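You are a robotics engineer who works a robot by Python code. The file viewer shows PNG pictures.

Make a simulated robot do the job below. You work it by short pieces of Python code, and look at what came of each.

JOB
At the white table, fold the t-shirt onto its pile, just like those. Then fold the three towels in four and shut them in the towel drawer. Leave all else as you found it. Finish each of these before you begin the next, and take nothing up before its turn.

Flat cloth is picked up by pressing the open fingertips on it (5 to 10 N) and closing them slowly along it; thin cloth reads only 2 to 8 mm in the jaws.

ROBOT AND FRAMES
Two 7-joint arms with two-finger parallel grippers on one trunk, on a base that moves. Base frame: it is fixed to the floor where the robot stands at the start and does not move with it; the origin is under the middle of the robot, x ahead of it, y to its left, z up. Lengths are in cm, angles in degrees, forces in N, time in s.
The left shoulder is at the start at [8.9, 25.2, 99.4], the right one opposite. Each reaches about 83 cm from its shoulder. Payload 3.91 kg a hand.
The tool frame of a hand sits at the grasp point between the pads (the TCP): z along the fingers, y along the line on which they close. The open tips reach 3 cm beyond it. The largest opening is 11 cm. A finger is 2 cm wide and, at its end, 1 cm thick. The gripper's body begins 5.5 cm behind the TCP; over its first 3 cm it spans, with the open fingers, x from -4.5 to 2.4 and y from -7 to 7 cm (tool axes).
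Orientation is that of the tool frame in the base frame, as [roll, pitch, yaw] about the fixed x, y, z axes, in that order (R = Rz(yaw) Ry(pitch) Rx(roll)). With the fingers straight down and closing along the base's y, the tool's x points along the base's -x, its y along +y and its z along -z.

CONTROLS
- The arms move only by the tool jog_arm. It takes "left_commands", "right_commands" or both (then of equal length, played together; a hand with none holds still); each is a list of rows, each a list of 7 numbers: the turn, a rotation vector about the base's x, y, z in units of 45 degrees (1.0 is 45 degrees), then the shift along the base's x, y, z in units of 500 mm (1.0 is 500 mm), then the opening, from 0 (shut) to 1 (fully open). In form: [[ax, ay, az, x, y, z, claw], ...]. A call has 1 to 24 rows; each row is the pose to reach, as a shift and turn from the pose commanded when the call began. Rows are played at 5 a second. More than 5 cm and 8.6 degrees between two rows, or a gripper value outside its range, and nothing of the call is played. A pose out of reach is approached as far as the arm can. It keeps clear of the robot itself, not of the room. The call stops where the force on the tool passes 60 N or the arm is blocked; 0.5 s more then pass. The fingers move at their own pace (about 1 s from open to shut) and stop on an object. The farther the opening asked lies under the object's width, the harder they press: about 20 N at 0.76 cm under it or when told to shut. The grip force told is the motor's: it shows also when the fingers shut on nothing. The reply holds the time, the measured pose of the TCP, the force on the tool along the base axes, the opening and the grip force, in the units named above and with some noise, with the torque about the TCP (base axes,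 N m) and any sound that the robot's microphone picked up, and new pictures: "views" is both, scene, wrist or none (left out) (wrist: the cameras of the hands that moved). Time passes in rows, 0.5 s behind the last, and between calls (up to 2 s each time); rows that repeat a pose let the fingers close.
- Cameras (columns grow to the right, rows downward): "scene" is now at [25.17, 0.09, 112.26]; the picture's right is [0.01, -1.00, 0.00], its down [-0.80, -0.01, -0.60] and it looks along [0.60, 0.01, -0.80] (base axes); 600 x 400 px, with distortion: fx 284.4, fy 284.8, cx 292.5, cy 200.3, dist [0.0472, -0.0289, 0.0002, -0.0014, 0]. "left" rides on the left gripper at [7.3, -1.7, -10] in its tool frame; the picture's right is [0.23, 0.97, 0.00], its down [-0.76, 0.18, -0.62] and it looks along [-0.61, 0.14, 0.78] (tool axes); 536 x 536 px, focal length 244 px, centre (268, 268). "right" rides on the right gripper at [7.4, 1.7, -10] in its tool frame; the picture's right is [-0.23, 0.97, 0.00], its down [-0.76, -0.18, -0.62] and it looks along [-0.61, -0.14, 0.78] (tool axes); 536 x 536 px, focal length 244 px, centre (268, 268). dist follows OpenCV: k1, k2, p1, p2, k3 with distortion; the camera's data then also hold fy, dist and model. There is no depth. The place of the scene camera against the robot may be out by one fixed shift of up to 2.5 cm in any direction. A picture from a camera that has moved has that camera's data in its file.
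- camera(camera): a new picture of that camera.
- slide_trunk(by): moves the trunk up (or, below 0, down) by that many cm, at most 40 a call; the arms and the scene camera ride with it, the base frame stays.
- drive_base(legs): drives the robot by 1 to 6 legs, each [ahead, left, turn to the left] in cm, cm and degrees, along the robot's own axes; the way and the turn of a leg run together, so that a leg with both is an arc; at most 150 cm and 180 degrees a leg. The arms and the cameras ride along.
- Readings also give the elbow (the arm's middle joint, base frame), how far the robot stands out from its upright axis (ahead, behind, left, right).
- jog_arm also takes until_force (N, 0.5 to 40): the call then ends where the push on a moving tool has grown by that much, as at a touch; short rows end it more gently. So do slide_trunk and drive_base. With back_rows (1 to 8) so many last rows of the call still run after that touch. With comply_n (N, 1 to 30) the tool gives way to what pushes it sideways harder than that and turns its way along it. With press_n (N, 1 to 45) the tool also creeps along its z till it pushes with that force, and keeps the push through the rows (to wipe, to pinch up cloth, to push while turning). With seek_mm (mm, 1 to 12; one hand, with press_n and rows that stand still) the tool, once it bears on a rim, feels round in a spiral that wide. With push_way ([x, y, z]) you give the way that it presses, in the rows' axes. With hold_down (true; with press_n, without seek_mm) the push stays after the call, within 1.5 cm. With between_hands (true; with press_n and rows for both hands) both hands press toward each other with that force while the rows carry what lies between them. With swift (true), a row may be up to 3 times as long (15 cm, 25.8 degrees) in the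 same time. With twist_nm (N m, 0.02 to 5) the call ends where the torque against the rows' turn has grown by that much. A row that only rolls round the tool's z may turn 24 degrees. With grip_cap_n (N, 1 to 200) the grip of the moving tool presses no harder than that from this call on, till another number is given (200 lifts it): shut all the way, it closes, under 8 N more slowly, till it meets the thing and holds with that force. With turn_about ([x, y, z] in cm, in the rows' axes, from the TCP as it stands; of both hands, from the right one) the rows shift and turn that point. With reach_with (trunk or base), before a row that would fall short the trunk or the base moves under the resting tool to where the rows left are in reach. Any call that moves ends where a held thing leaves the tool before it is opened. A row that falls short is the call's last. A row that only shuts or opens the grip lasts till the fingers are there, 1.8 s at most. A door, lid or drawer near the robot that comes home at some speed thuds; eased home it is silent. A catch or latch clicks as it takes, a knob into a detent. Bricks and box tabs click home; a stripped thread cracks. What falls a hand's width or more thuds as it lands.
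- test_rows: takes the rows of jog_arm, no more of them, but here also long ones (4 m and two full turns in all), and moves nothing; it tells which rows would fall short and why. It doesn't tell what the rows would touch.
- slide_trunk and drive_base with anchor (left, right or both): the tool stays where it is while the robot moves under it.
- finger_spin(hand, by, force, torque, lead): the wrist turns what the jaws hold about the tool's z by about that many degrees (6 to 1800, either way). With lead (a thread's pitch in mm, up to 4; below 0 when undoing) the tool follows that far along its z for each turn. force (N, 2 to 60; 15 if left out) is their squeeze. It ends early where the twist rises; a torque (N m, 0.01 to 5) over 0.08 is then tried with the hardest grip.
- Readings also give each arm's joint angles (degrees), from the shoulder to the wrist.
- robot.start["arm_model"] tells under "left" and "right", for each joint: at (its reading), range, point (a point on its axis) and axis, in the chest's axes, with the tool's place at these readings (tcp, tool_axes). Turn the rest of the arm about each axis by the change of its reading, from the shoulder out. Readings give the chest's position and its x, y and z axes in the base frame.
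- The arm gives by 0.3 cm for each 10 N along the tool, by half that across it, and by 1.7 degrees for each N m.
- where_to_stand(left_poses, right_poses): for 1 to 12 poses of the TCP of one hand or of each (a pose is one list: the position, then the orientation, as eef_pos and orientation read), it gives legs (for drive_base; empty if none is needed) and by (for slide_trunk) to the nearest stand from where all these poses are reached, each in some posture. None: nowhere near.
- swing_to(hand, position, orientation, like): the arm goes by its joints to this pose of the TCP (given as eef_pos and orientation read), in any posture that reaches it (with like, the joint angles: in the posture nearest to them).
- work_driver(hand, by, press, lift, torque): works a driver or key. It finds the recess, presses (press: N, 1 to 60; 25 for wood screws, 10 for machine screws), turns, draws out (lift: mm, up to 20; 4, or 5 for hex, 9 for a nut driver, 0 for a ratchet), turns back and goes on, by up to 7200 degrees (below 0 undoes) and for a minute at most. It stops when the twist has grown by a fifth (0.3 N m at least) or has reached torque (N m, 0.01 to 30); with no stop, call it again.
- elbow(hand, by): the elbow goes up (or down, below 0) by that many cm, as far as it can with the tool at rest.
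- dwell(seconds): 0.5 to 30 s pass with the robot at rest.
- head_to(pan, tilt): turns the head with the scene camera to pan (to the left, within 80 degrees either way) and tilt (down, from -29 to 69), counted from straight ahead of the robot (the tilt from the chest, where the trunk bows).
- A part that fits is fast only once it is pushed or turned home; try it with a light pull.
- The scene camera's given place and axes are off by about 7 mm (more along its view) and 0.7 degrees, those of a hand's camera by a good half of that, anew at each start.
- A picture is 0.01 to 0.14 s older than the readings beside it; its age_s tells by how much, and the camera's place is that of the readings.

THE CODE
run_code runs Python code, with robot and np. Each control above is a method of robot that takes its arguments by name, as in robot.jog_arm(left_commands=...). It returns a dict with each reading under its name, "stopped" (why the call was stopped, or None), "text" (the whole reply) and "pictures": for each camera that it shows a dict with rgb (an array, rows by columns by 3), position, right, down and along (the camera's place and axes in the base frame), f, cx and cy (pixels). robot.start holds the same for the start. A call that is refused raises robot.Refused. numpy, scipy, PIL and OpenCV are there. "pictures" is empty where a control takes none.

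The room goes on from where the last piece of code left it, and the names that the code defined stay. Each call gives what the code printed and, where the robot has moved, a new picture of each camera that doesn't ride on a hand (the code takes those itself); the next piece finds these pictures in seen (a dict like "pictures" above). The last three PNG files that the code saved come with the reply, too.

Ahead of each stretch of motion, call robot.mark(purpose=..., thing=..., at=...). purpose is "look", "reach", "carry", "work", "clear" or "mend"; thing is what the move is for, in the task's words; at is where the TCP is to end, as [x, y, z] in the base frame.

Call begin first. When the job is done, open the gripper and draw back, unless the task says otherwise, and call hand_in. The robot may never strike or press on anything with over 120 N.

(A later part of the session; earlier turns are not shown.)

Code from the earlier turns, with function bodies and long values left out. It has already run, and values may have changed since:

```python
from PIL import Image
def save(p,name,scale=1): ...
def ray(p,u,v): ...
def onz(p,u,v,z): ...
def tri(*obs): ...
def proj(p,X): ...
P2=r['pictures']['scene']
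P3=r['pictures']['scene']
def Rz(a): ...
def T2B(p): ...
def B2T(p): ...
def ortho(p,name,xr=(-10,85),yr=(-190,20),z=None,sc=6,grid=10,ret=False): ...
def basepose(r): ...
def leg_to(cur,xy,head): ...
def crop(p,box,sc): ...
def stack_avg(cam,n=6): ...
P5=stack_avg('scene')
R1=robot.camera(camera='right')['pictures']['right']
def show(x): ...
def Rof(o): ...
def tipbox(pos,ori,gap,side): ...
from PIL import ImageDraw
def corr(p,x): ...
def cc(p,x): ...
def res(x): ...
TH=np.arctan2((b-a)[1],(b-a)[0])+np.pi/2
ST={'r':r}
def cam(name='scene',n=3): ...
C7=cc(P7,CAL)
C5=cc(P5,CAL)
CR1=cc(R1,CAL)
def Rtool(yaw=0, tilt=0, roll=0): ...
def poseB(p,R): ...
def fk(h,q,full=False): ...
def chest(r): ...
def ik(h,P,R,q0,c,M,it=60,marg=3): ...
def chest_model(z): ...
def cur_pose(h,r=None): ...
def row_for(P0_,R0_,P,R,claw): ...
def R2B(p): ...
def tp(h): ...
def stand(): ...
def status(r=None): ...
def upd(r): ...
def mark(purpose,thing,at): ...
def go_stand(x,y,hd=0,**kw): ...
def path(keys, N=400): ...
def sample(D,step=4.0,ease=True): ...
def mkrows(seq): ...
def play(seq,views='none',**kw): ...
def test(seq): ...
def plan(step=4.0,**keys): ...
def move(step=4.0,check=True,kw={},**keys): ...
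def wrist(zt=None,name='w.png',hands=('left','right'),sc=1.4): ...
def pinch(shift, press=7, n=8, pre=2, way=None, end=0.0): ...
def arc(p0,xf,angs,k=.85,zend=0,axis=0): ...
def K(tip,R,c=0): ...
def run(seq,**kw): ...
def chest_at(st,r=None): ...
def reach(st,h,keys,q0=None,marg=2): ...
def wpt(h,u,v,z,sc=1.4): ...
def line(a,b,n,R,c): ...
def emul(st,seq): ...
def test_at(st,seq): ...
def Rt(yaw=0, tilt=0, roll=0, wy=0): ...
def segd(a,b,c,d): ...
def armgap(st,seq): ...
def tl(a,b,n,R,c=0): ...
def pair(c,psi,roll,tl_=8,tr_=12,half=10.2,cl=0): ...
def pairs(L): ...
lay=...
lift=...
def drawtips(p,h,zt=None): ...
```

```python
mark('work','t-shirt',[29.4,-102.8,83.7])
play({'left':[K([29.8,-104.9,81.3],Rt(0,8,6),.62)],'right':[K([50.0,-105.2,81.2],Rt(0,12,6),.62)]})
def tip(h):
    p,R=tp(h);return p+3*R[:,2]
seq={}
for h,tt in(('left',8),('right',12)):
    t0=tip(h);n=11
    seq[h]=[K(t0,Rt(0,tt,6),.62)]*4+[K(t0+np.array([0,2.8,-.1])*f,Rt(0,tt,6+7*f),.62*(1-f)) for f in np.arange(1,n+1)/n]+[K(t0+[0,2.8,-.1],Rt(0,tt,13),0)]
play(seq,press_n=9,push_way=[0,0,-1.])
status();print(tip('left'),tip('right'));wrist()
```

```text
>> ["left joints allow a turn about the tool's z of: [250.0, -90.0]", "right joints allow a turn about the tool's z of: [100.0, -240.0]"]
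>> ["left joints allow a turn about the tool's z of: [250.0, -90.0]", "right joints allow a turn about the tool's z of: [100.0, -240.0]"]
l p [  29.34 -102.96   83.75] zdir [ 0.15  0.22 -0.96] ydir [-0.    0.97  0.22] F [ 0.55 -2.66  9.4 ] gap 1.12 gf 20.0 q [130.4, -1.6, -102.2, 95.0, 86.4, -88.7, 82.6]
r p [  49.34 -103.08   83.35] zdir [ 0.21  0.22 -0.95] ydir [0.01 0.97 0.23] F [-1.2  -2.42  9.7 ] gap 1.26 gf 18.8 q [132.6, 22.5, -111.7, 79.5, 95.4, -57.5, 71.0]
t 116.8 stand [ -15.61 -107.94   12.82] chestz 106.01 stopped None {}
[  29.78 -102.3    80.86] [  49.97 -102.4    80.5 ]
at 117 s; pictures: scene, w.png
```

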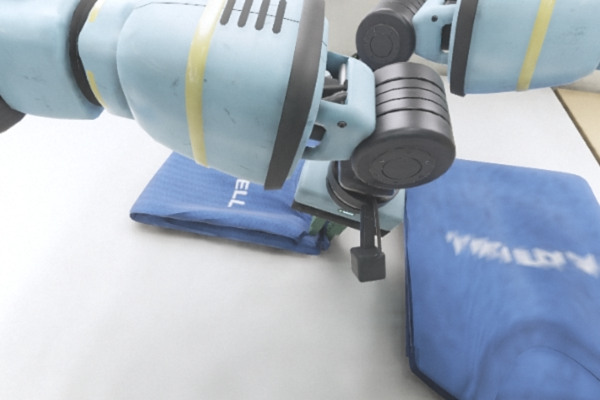

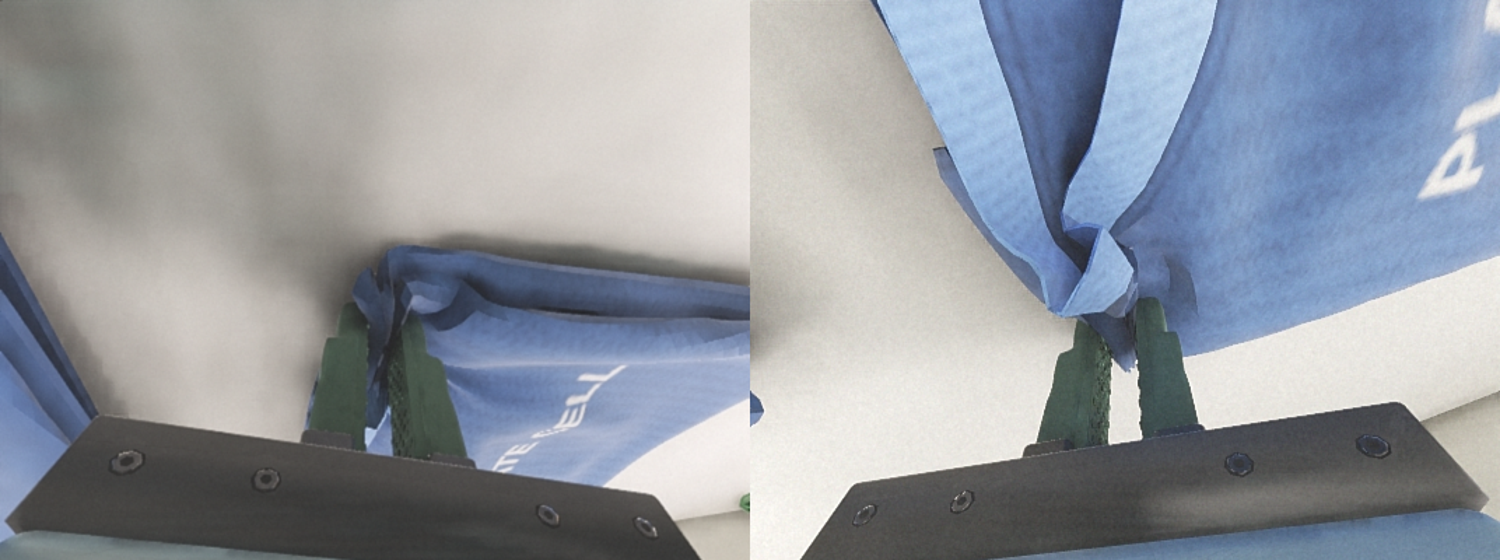

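```python
mark('carry','t-shirt',[29.5,-97,94])
lift1=pairs([([39.9,-101.3,84],0,12),([40,-97,91],0,10)])
run(sample(path(lift1),3))
status();wrist()
```

```text
6 rows; every row is in reach
>> ["left joints allow a turn about the tool's z of: [240.0, -100.0]", "right joints allow a turn about the tool's z of: [110.0, -240.0]"]
l p [ 29.46 -97.42  93.49] zdir [ 0.13  0.18 -0.98] ydir [-0.    0.98  0.18] F [ 0.12 -0.71 -0.3 ] gap 0.94 gf 17.0 q [139.1, 9.8, -94.3, 101.0, 95.5, -94.1, 76.6]
r p [ 49.58 -97.5   93.32] zdir [ 0.2   0.17 -0.96] ydir [-0.01  0.98  0.17] F [-0.21 -0.23 -0.5 ] gap 1.15 gf 16.6 q [139.6, 11.9, -106.1, 66.8, 103.1, -71.2, 66.5]
t 118.8 stand [ -15.61 -107.94   12.82] chestz 105.74 stopped None {}
at 119 s; pictures: scene, w.png
```

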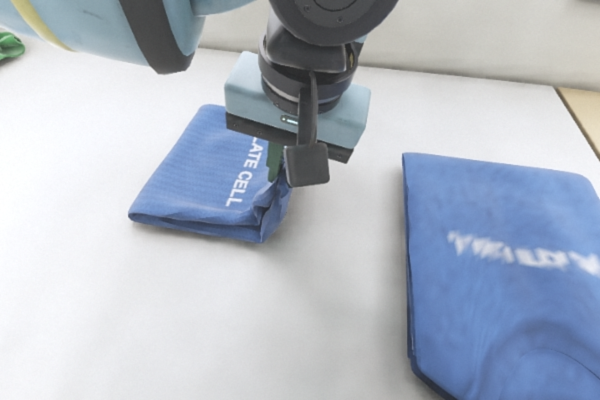

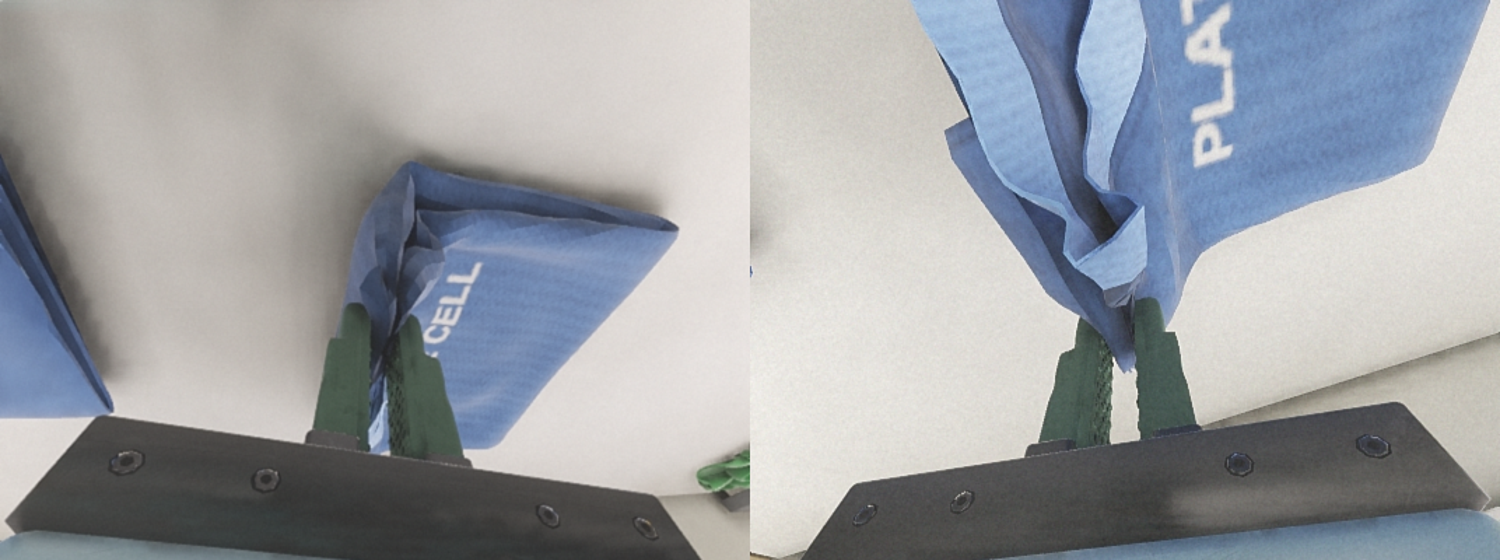

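```python
mark('carry','t-shirt',[43,-83,118])
lift2=pairs([([40,-92,101],-10,14,8,18),([41,-90.5,110],-38,22,5,16),([45,-93,115.5],-77,37,0,0)])
r=run(sample(path(lift2),3.5))
status();wrist()
```

```text
14 rows; every row is in reach
>> ["left joints allow a turn about the tool's z of: [140.0, -200.0]", "right joints allow a turn about the tool's z of: [20.0, -320.0]"]
l p [ 40.89 -83.43 117.89] zdir [ 0.58  0.14 -0.8 ] ydir [0.78 0.18 0.6 ] F [-0.75 -1.42 -0.3 ] gap 0.86 gf 15.5 q [152.8, 23.4, -82.3, 83.0, 82.8, -94.3, -31.0]
r p [  45.53 -103.35  117.91] zdir [ 0.58  0.13 -0.8 ] ydir [0.78 0.18 0.59] F [ 0.09 -0.04 -0.3 ] gap 1.12 gf 15.3 q [155.1, 21.1, -85.7, 81.1, 85.3, -92.0, 149.6]
t 122.2 stand [ -15.61 -107.94   12.82] chestz 105.74 stopped None {}
at 123 s; pictures: scene, w.png
```

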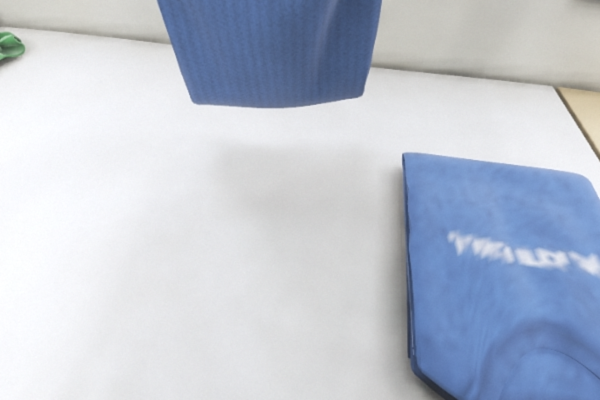

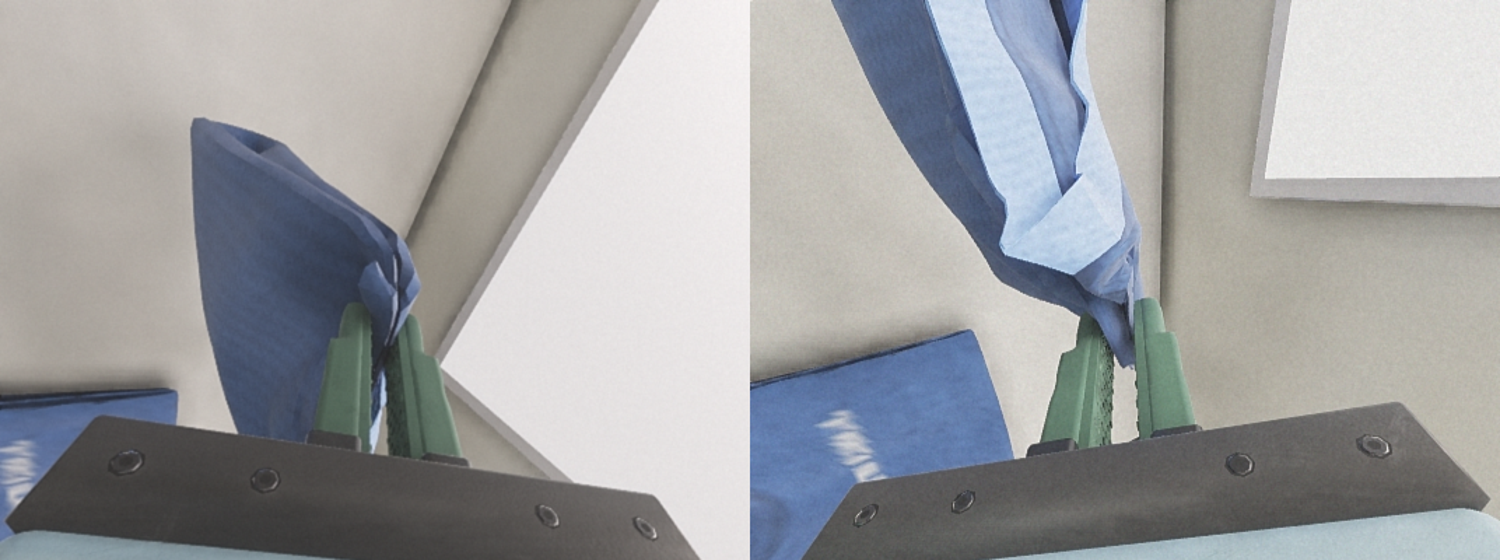

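```python
C=cam()
X=tri((C,193,103),(ST['left'],200/1.4,119/1.4));print(show(X))
zb=B2T(X[0])[2]
print(B2T(onz(C,363,96,zb)),B2T(onz(C,280,107,zb)))
```

```text
(array([ 42.5, -79.7,  89.7]), array([0.41, 0.41]))
[  50.73 -105.68   89.71] [ 44.93 -93.3   89.71]
at 123 s; pictures: none, as the robot has not moved
```

```python
def go_stands(L,**kw):
    cur=basepose(ST['r']);legs=[]
    for x,y,hd in L:
        t=T2B([x,y,0]);legs.append(leg_to(cur,t,np.degrees(TH)+hd));cur=np.r_[t[:2],np.degrees(TH)+hd]
    return upd(robot.drive_base(legs=legs,**kw))
mark('carry','t-shirt',[31,-115,118])
go_stands([(-29.5,-114,4),(-29.5,-126,0)])
status();wrist()
C=cam();ortho(C,'o.png',xr=(0,55),yr=(-150,-105),z=84,sc=14,grid=5)
```

```text
l p [  30.92 -114.58  117.87] zdir [ 0.6   0.01 -0.8 ] ydir [0.8 0.  0.6] F [-1.03 -1.07 -0.7 ] gap 0.83 gf 15.4 q [152.8, 23.4, -82.3, 82.9, 82.8, -94.3, -30.9]
r p [  31.07 -135.02  117.9 ] zdir [ 0.6 -0.  -0.8] ydir [ 0.8 -0.   0.6] F [-0.16 -0.36 -0.1 ] gap 1.08 gf 14.4 q [155.0, 21.0, -85.8, 81.1, 85.1, -91.9, 149.9]
t 126.0 stand [ -29.4  -125.71    0.32] chestz 105.74 stopped None {}
at 127 s; pictures: scene, w.png, o.png
```

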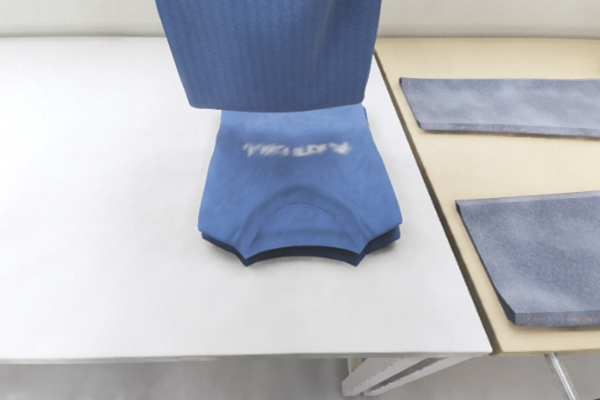

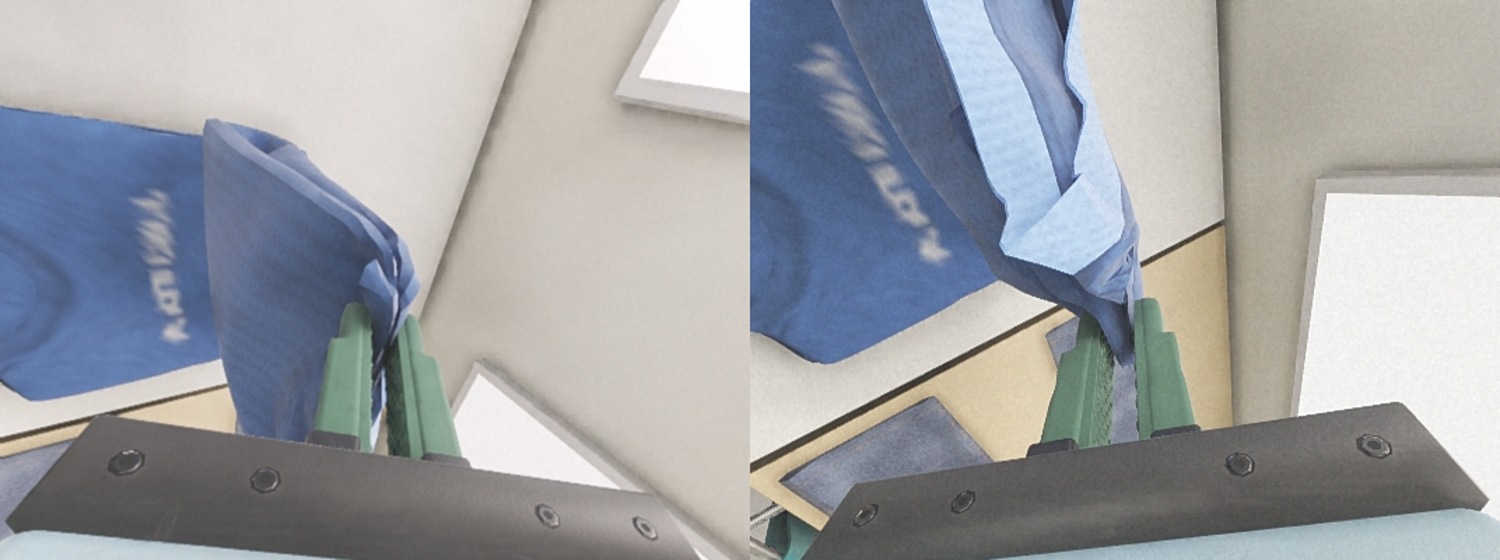

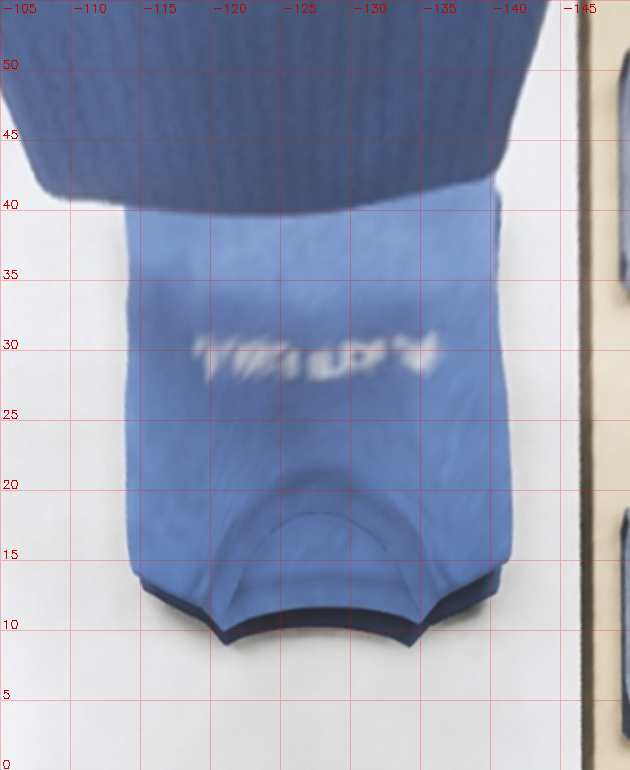

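```python
mark('carry','t-shirt',[28,-117.4,98])
yc=-127.6
lay1=pairs([([42,-127,114.5],-90,43,0,0),([46.6,yc,112],-90,46,0,0),([44.8,yc,109.3],-90,45,0,0),([38,yc,103.3],-90,38,0,0),([30,yc,95.8],-90,29,0,0)])
r=run(sample(path(lay1),2.8))
status();wrist()
C=cam();ortho(C,'o.png',xr=(0,55),yr=(-150,-105),z=85,sc=14,grid=5)
```

```text
15 rows; every row is in reach
>> ["left joints allow a turn about the tool's z of: [160.0, -200.0]", "right joints allow a turn about the tool's z of: [10.0, -330.0]"]
l p [  28.55 -117.38   98.37] zdir [ 0.48 -0.   -0.87] ydir [ 0.87 -0.    0.48] F [-0.28 -0.86 -0.3 ] gap 0.83 gf 15.0 q [137.5, 26.1, -89.9, 101.0, 75.8, -86.1, -14.7]
r p [  28.58 -137.79   98.37] zdir [ 0.49 -0.   -0.87] ydir [0.87 0.   0.49] F [ 0.15 -0.4   0.  ] gap 1.04 gf 14.3 q [140.5, 32.2, -93.7, 104.4, 77.5, -83.0, 163.1]
t 130.4 stand [ -29.4  -125.73    0.32] chestz 105.64 stopped None {}
at 131 s; pictures: scene, w.png, o.png
```

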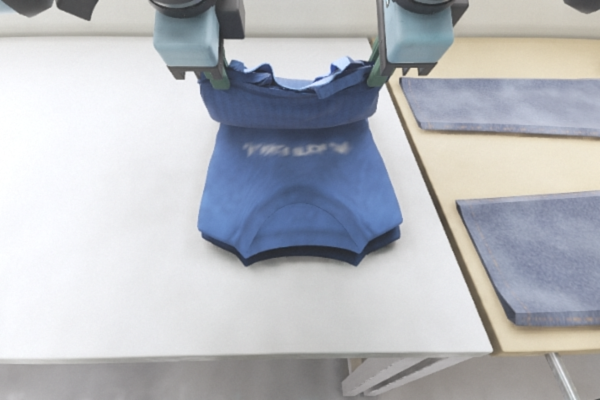

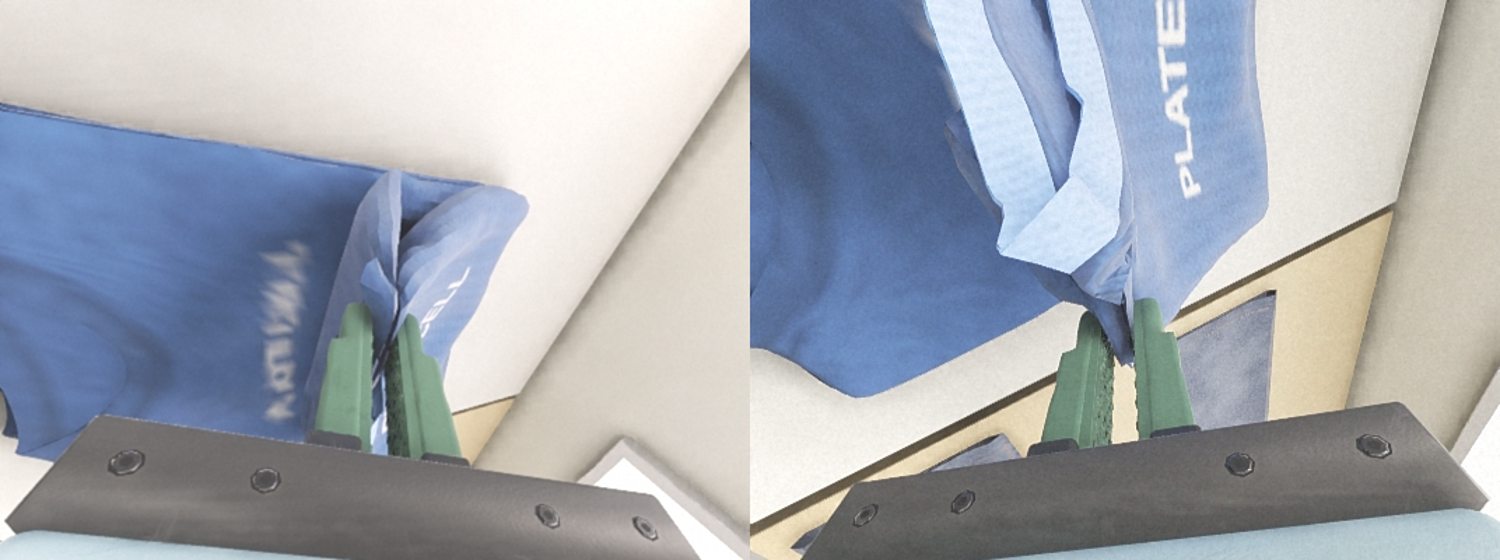

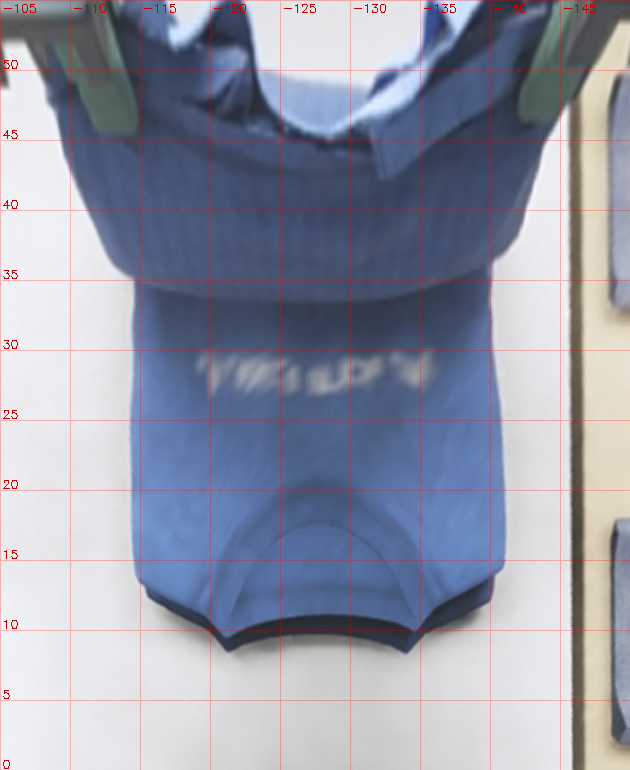

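```python
print(wpt('left',527,205,85.3),wpt('right',1268,205,85.3))
mark('carry','t-shirt',[18,-117.4,89])
lay2=pairs([([23.5,yc,89.8],-90,19,0,0),([18.8,yc,86.2],-90,10,0,0)])
r=run(sample(path(lay2),2.5))
status();wrist()
C=cam();ortho(C,'o.png',xr=(0,55),yr=(-150,-105),z=85.5,sc=14,grid=5)
```

```text
[  49.44 -113.48   85.3 ] [  50.82 -139.98   85.3 ]
7 rows; every row is in reach
>> ["left joints allow a turn about the tool's z of: [160.0, -180.0]", "right joints allow a turn about the tool's z of: [0.0, -340.0]"]
l p [  18.3  -117.38   89.19] zdir [ 0.17  0.   -0.99] ydir [0.99 0.   0.17] F [ 1.14 -0.63  1.  ] gap 0.79 gf 14.9 q [129.6, 28.5, -91.3, 112.9, 86.0, -88.6, -5.6]
r p [  18.24 -137.77   89.26] zdir [ 0.17  0.   -0.99] ydir [ 0.99 -0.01  0.17] F [ 0.91 -0.41  1.2 ] gap 1.04 gf 14.1 q [133.0, 35.2, -95.2, 116.4, 87.7, -85.3, 171.6]
t 132.4 stand [ -29.4  -125.73    0.32] chestz 105.69 stopped None {}
at 133 s; pictures: scene, w.png, o.png
```

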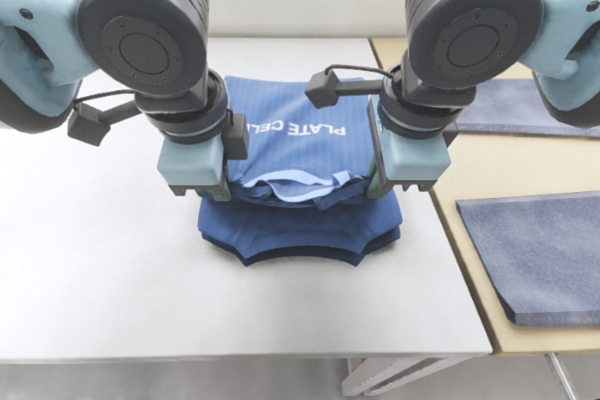

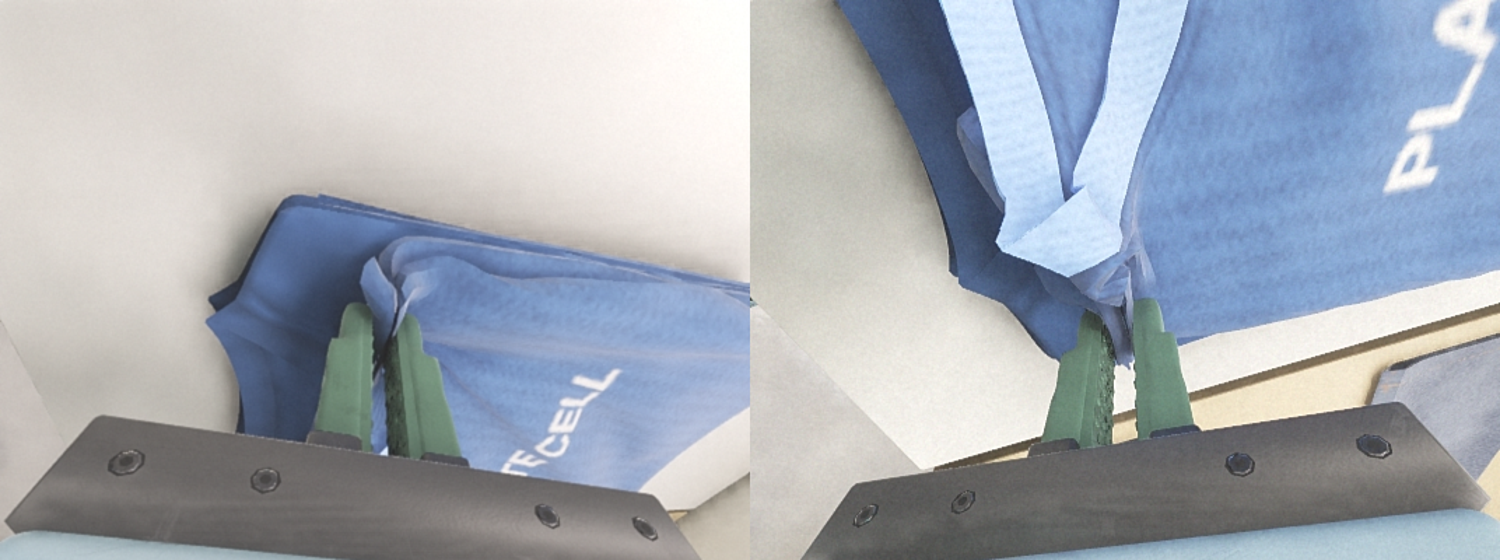

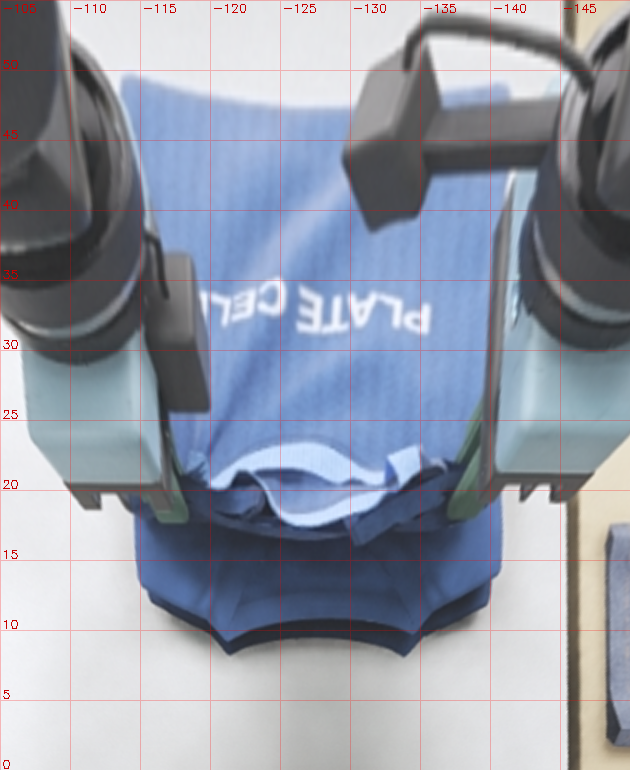

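```python
for ln in(45,38,30):
    a=sample(path(pairs([([16.3,yc,86.4],-90,ln,0,0)])),2.0)
    yv=np.array([np.cos(np.radians(ln)),0,np.sin(np.radians(ln))])
    c0=np.array([16.3,yc,86.4])
    b=pairs([(c0+yv*.4,-90,ln,0,0,10.2,.16),(c0+yv*.9+[-.5,0,0],-90,ln,0,0,10.2,.25),(c0+yv*1.0+[-2,0,-.2],-90,ln-3,0,0,10.2,.27),(c0+yv*1.0+[-4,0,-.3],-90,ln-8,0,0,10.2,.27),(c0+yv*1.0+[-6,0,0],-90,ln-14,0,0,10.2,.27),(c0+[-6,0,3.5],-90,ln-20,0,0,10.2,.25),(c0+[-4.5,0,6.5],-90,ln-26,0,0,10.2,.2)])
    seq={h:a[h]+b[h] for h in a}
    if 'every row' in test(seq): break
print(ln)
mark('carry','t-shirt',[14,-117.4,88.5])
run(seq)
status();wrist()
C=cam();ortho(C,'o.png',xr=(0,55),yr=(-150,-105),z=85.5,sc=14,grid=5)
```

```text
17 rows; right hand would fall short: row 13, 14, 15, 16, 17 (row 13: joint 4, 6, 7 at its end (1 is at the shoulder); short by 1.3 cm and 3.0 degrees; another posture of the arm reaches the last pose; with reach_with the robot looks for a place from which the rows are in reach)
15 rows; right hand would fall short: row 11, 12, 13, 14, 15 (row 11: joint 6, 7 at its end (1 is at the shoulder); short by 1.2 cm and 3.0 degrees; another posture of the arm reaches the last pose; with reach_with the robot looks for a place from which the rows are in reach)
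13 rows; right hand would fall short: row 9, 10, 11, 12, 13 (row 9: joint 6, 7 at its end (1 is at the shoulder); short by 0.8 cm and 2.0 degrees; another posture of the arm reaches the last pose; with reach_with the robot looks for a place from which the rows are in reach)
30
13 rows; right hand would fall short: row 9, 10, 11, 12, 13 (row 9: joint 6, 7 at its end (1 is at the shoulder); short by 0.8 cm and 2.0 degrees; another posture of the arm reaches the last pose; with reach_with the robot looks for a place from which the rows are in reach)
NOT RUN
l p [  18.3  -117.38   89.19] zdir [ 0.17  0.   -0.99] ydir [0.99 0.   0.17] F [ 1.14 -0.63  1.  ] gap 0.79 gf 14.9 q [129.6, 28.5, -91.3, 112.9, 86.0, -88.6, -5.6]
r p [  18.24 -137.77   89.26] zdir [ 0.17  0.   -0.99] ydir [ 0.99 -0.01  0.17] F [ 0.91 -0.41  1.2 ] gap 1.04 gf 14.1 q [133.0, 35.2, -95.2, 116.4, 87.7, -85.3, 171.6]
t 132.4 stand [ -29.4  -125.73    0.32] chestz 105.69 stopped None {}
at 133 s; pictures: scene, w.png, o.png
```

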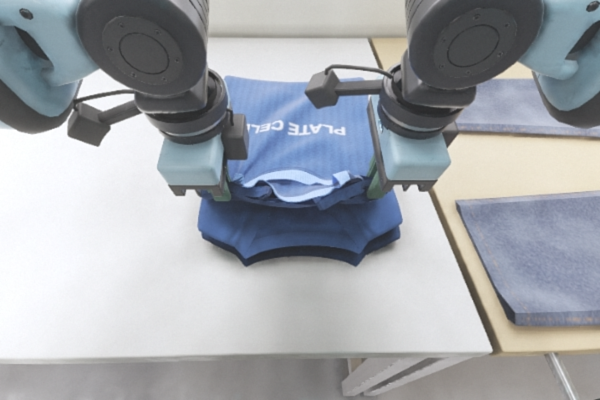

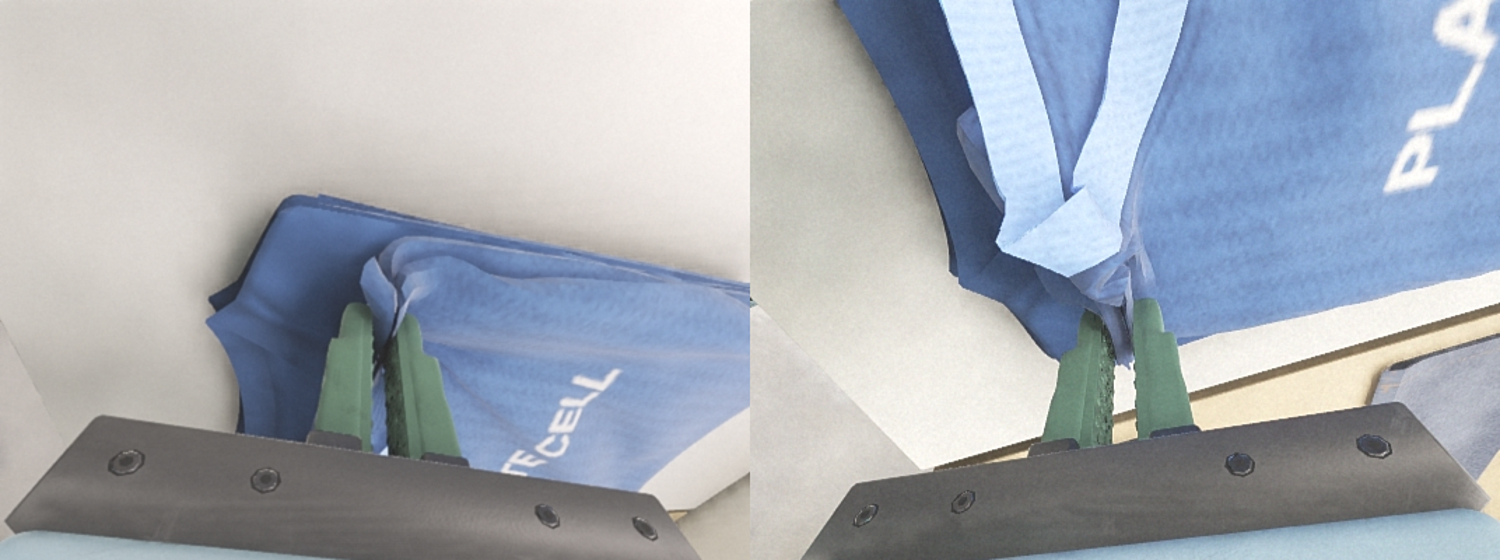

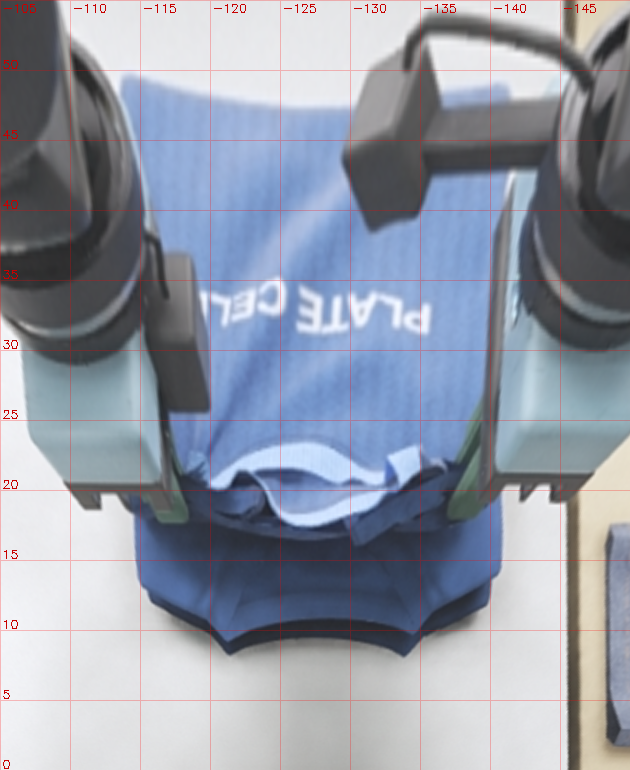

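```python
ok=False
for ln in(45,40,35):
    a=sample(path(pairs([([16.3,yc,86.4],-90,ln,0,0)])),2.6)
    yv=np.array([np.cos(np.radians(ln)),0,np.sin(np.radians(ln))])
    c0=np.array([16.3,yc,86.4])
    steps=[(yv*.4,0,0,.16),(yv*.9+[-.5,0,0],0,1,.25),(yv*1.0+[-2,0,-.2],3,5,.27),(yv*1.0+[-4,0,-.3],8,10,.27),(yv*1.0+[-6,0,0],13,15,.27),(np.array([-6,0,3.5]),19,20,.25),(np.array([-4.5,0,6.5]),25,25,.2)]
    b={'left':[K(c0+d+[0,10.2,0],Rt(-90+dy,0,ln-dl),c) for d,dl,dy,c in steps],'right':[K(c0+d-[0,10.2,0],Rt(-90+dy,0,ln-dl),c) for d,dl,dy,c in steps]}
    seq={h:a[h]+b[h] for h in a}
    if 'every row' in test(seq): ok=True;break
print(ln,ok)
if ok:
    mark('carry','t-shirt',[14,-117.4,88.5])
    play(seq)
status();wrist()
C=cam();ortho(C,'o.png',xr=(0,55),yr=(-150,-105),z=85.5,sc=14,grid=5)
```

```text
15 rows; right hand would fall short: row 11, 12, 13, 14 (row 11: joint 4, 6, 7 at its end (1 is at the shoulder); short by 1.0 cm and 3.0 degrees; another posture of the arm reaches the last pose; with reach_with the robot looks for a place from which the rows are in reach)
14 rows; right hand would fall short: row 12 (row 12: joint 4 at its end (1 is at the shoulder); short by 1.1 cm and 3.0 degrees; another posture of the arm reaches the last pose; with reach_with the robot looks for a place from which the rows are in reach)
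13 rows; every row is in reach
35 True
>> ["left joints allow a turn about the tool's z of: [200.0, -140.0]", "right joints allow a turn about the tool's z of: [10.0, -320.0]"]
l p [  11.32 -117.64   95.89] zdir [ 0.16  0.07 -0.99] ydir [0.89 0.42 0.17] F [-0.16 -0.36  0.4 ] gap 2.23 gf 0.0 q [133.4, 26.2, -81.5, 121.6, 96.1, -101.3, 30.4]
r p [  11.35 -138.06   95.75] zdir [ 0.15  0.07 -0.99] ydir [0.89 0.41 0.17] F [-0.03 -0.31  0.1 ] gap 2.2 gf 0.1 q [117.6, 35.8, -63.9, 128.0, 91.4, -106.7, 155.3]
t 135.6 stand [ -29.4  -125.73    0.32] chestz 105.69 stopped None {}
at 136 s; pictures: scene, w.png, o.png
```

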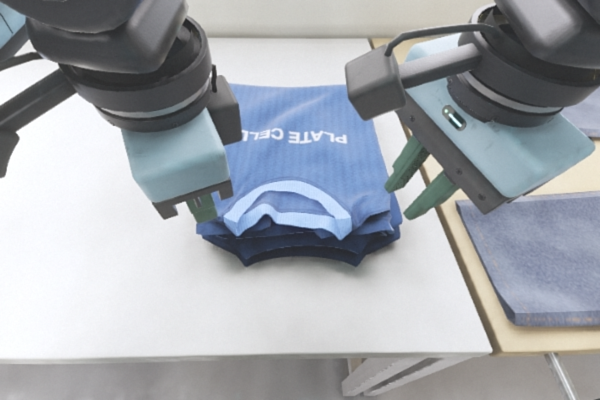

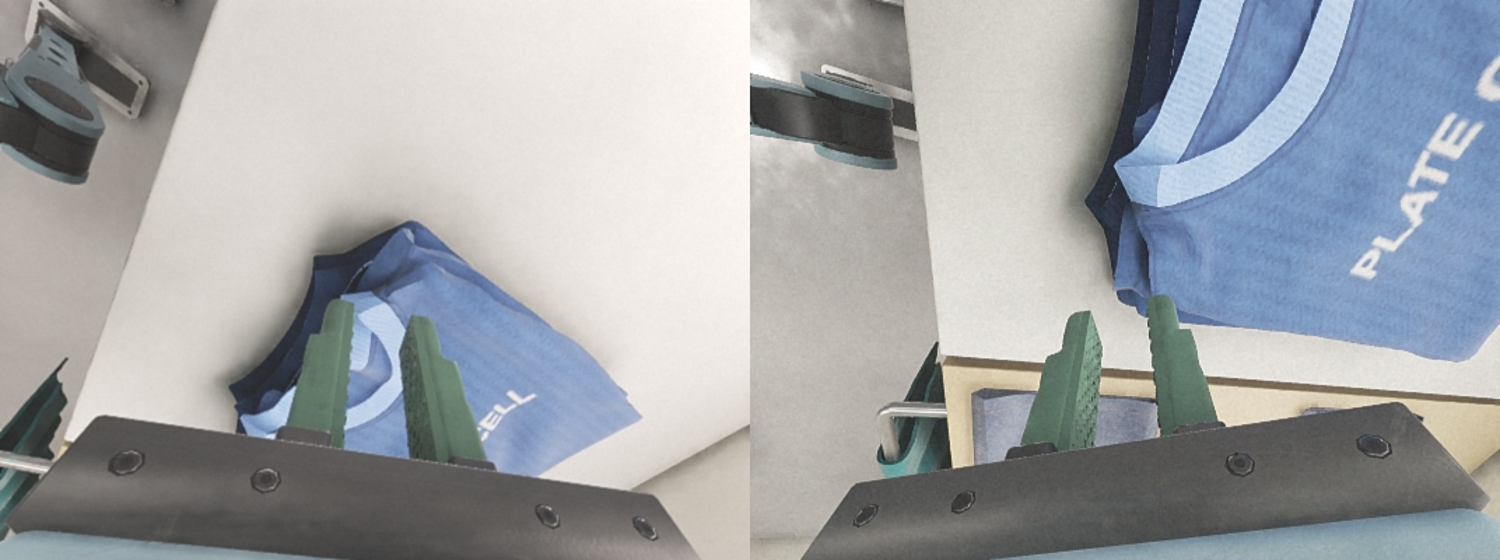

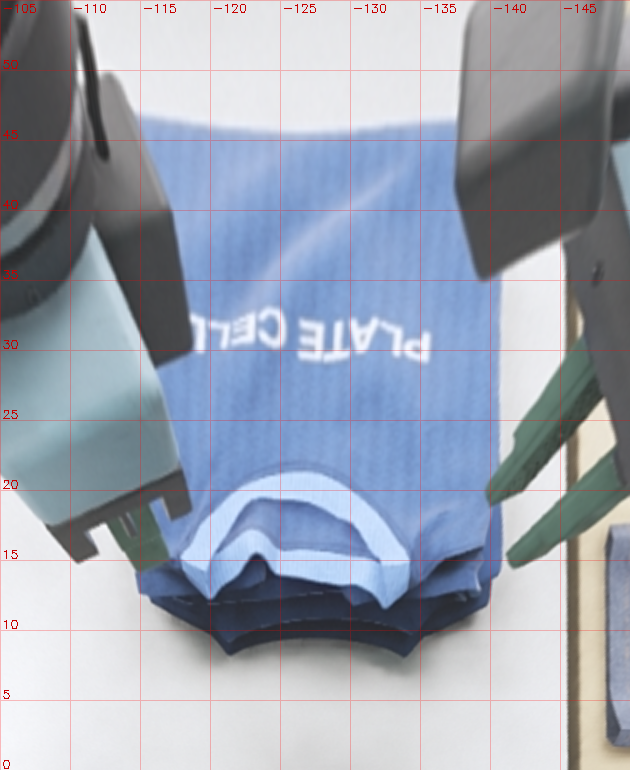

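```python
mark('clear','t-shirt',[14,-94,98])
move(left=[K([15,-95,96],Rt(0,0),.5)],right=[K([15,-158,96],Rt(0,0),.5)])
C=cam(n=4);save(C,'s.png',2)
ortho(C,'o.png',xr=(0,55),yr=(-150,-105),z=85.5,sc=14,grid=5)
wrist()
```

```text
10 rows; every row is in reach
>> ["left joints allow a turn about the tool's z of: [230.0, -120.0]", "right joints allow a turn about the tool's z of: [120.0, -220.0]"]
at 138 s; pictures: scene, s.png, o.png, w.png
```

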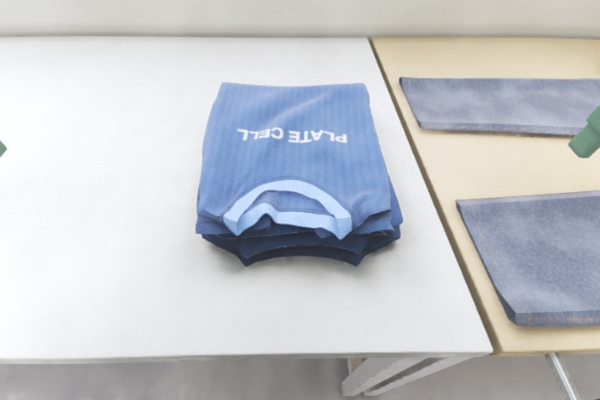

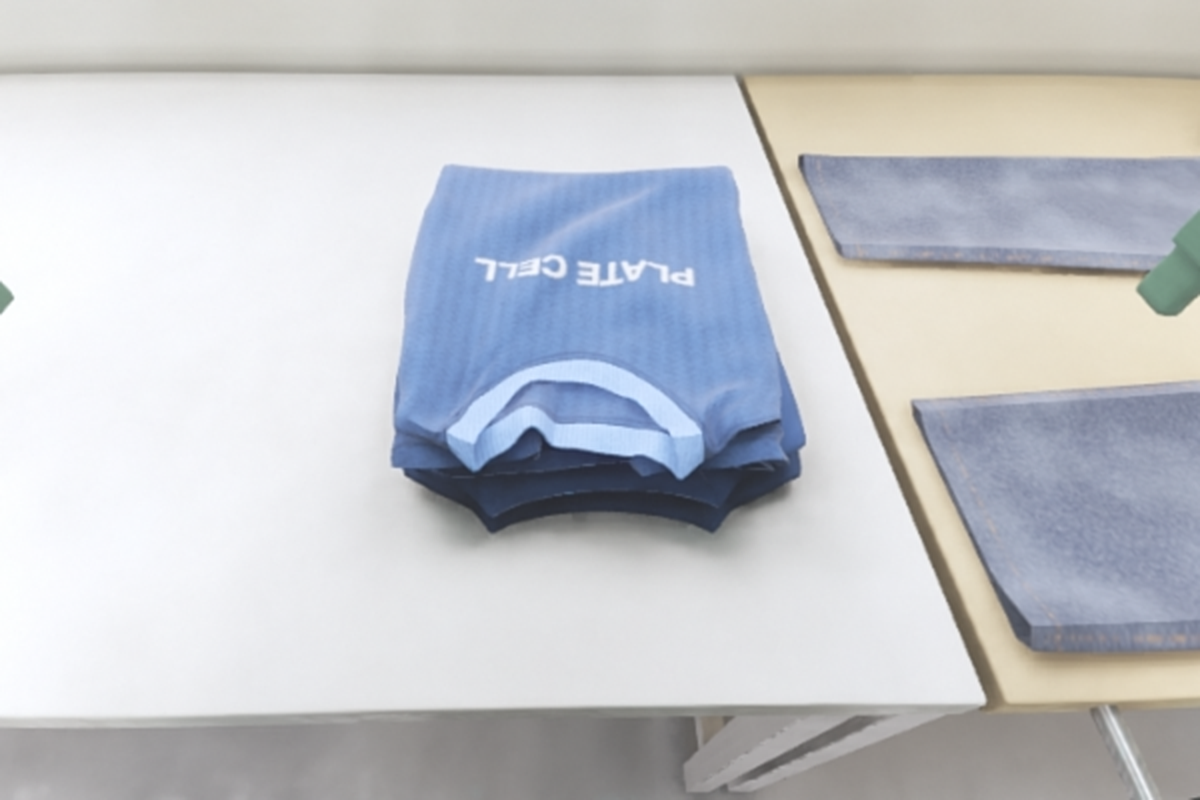

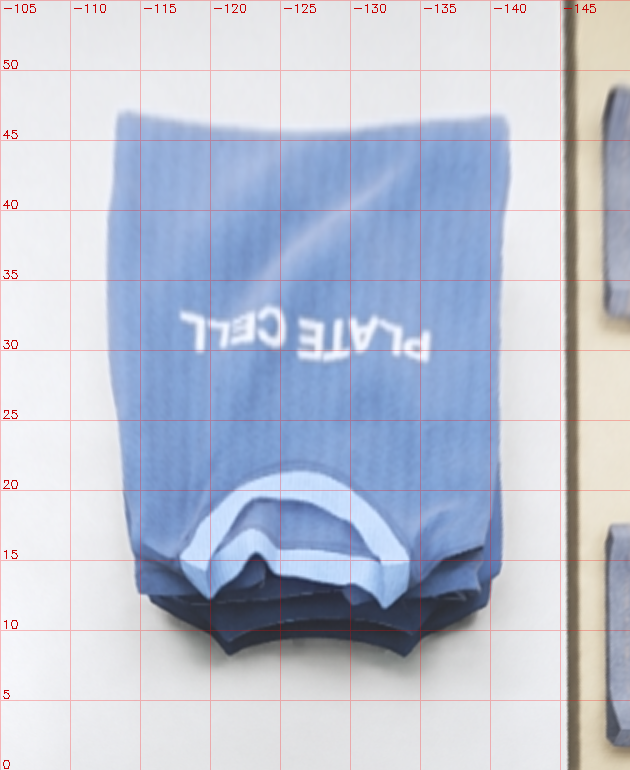

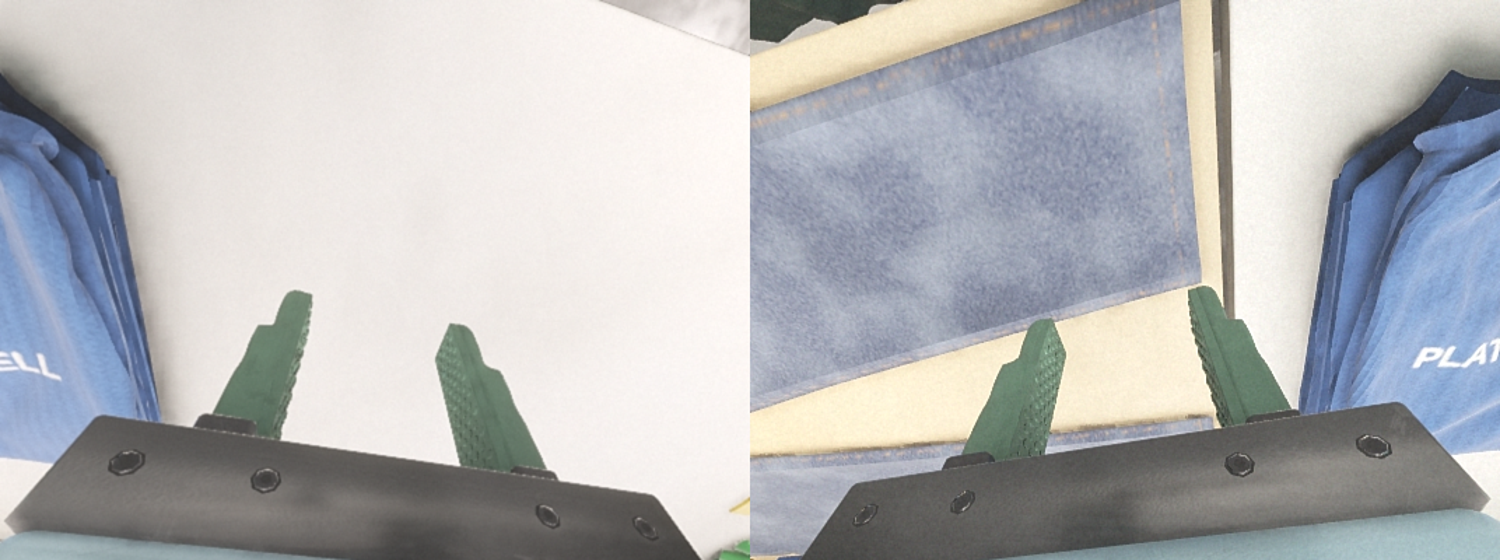

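```python
CL=ST['left'];CR=ST['right']
print('L corner',show(tri((C,484/2,282/2),(CL,53/1.4,350/1.4))))
print('L foot',show(tri((C,477/2,259/2),(CL,61/1.4,379/1.4))))
print('P foot',show(tri((C,688/2,267/2),(CR,(1417-750)/1.4,368/1.4))))
print('shoulderR',show(tri((C,779/2,419/2),(CR,(1418-750)/1.4,140/1.4))))
print('pile corner R',show(tri((C,805/2,443/2),(CR,(1341-750)/1.4,180/1.4))))
robot.mark(purpose="look",thing="towels",at=ST['r']['right_eef_pos'])
r=upd(robot.head_to(pan=-45,tilt=55));save(r['pictures']['scene'],'s.png',2)
```

```text
L corner (array([  28.9, -119. ,   85.8]), array([0.28, 0.28]))
L foot (array([  30.9, -118.4,   86.6]), array([0.08, 0.08]))
P foot (array([  30.5, -135.2,   86.2]), array([0.05, 0.05]))
shoulderR (array([  13.8, -139.2,   86.5]), array([1.18, 1.18]))
pile corner R (array([  15.2, -141.9,   83.1]), array([0.41, 0.41]))
at 140 s; pictures: scene, s.png
```

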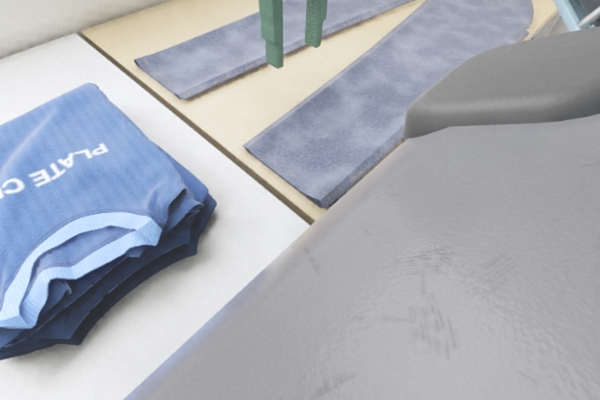

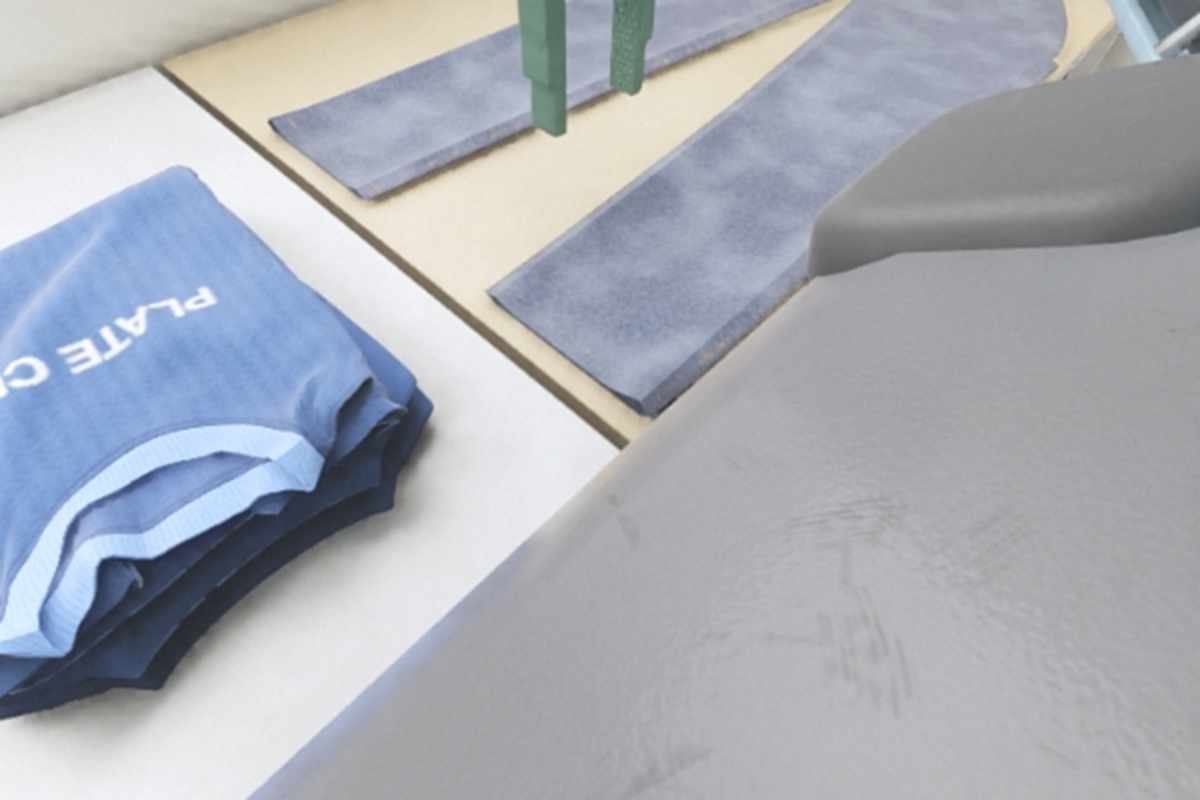

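```python
a=crop(P5,(450,270,600,380),6);b=crop(P2,(0,140,130,230),6);c=crop(R1,(0,0,140,120),4)
W=Image.new('RGB',(1680,1140));W.paste(a,(0,0));W.paste(b,(900,0));W.paste(c,(0,660));W.paste(crop(P3,(500,110,600,190),6),(900,560));W.save('a.png')
print('rail corner',show(tri((C5,500,313),(CR1,580-536,33))))
print('towel bottom',show(tri((C5,477,351),(CR1,632-536,47))))
```

```text
rail corner (array([  -6.4, -156.4,   79.4]), array([0.25, 0.25]))
towel bottom (array([  -7.5, -160.6,   59. ]), array([0.08, 0.08]))
at 140 s; pictures: a.png
```

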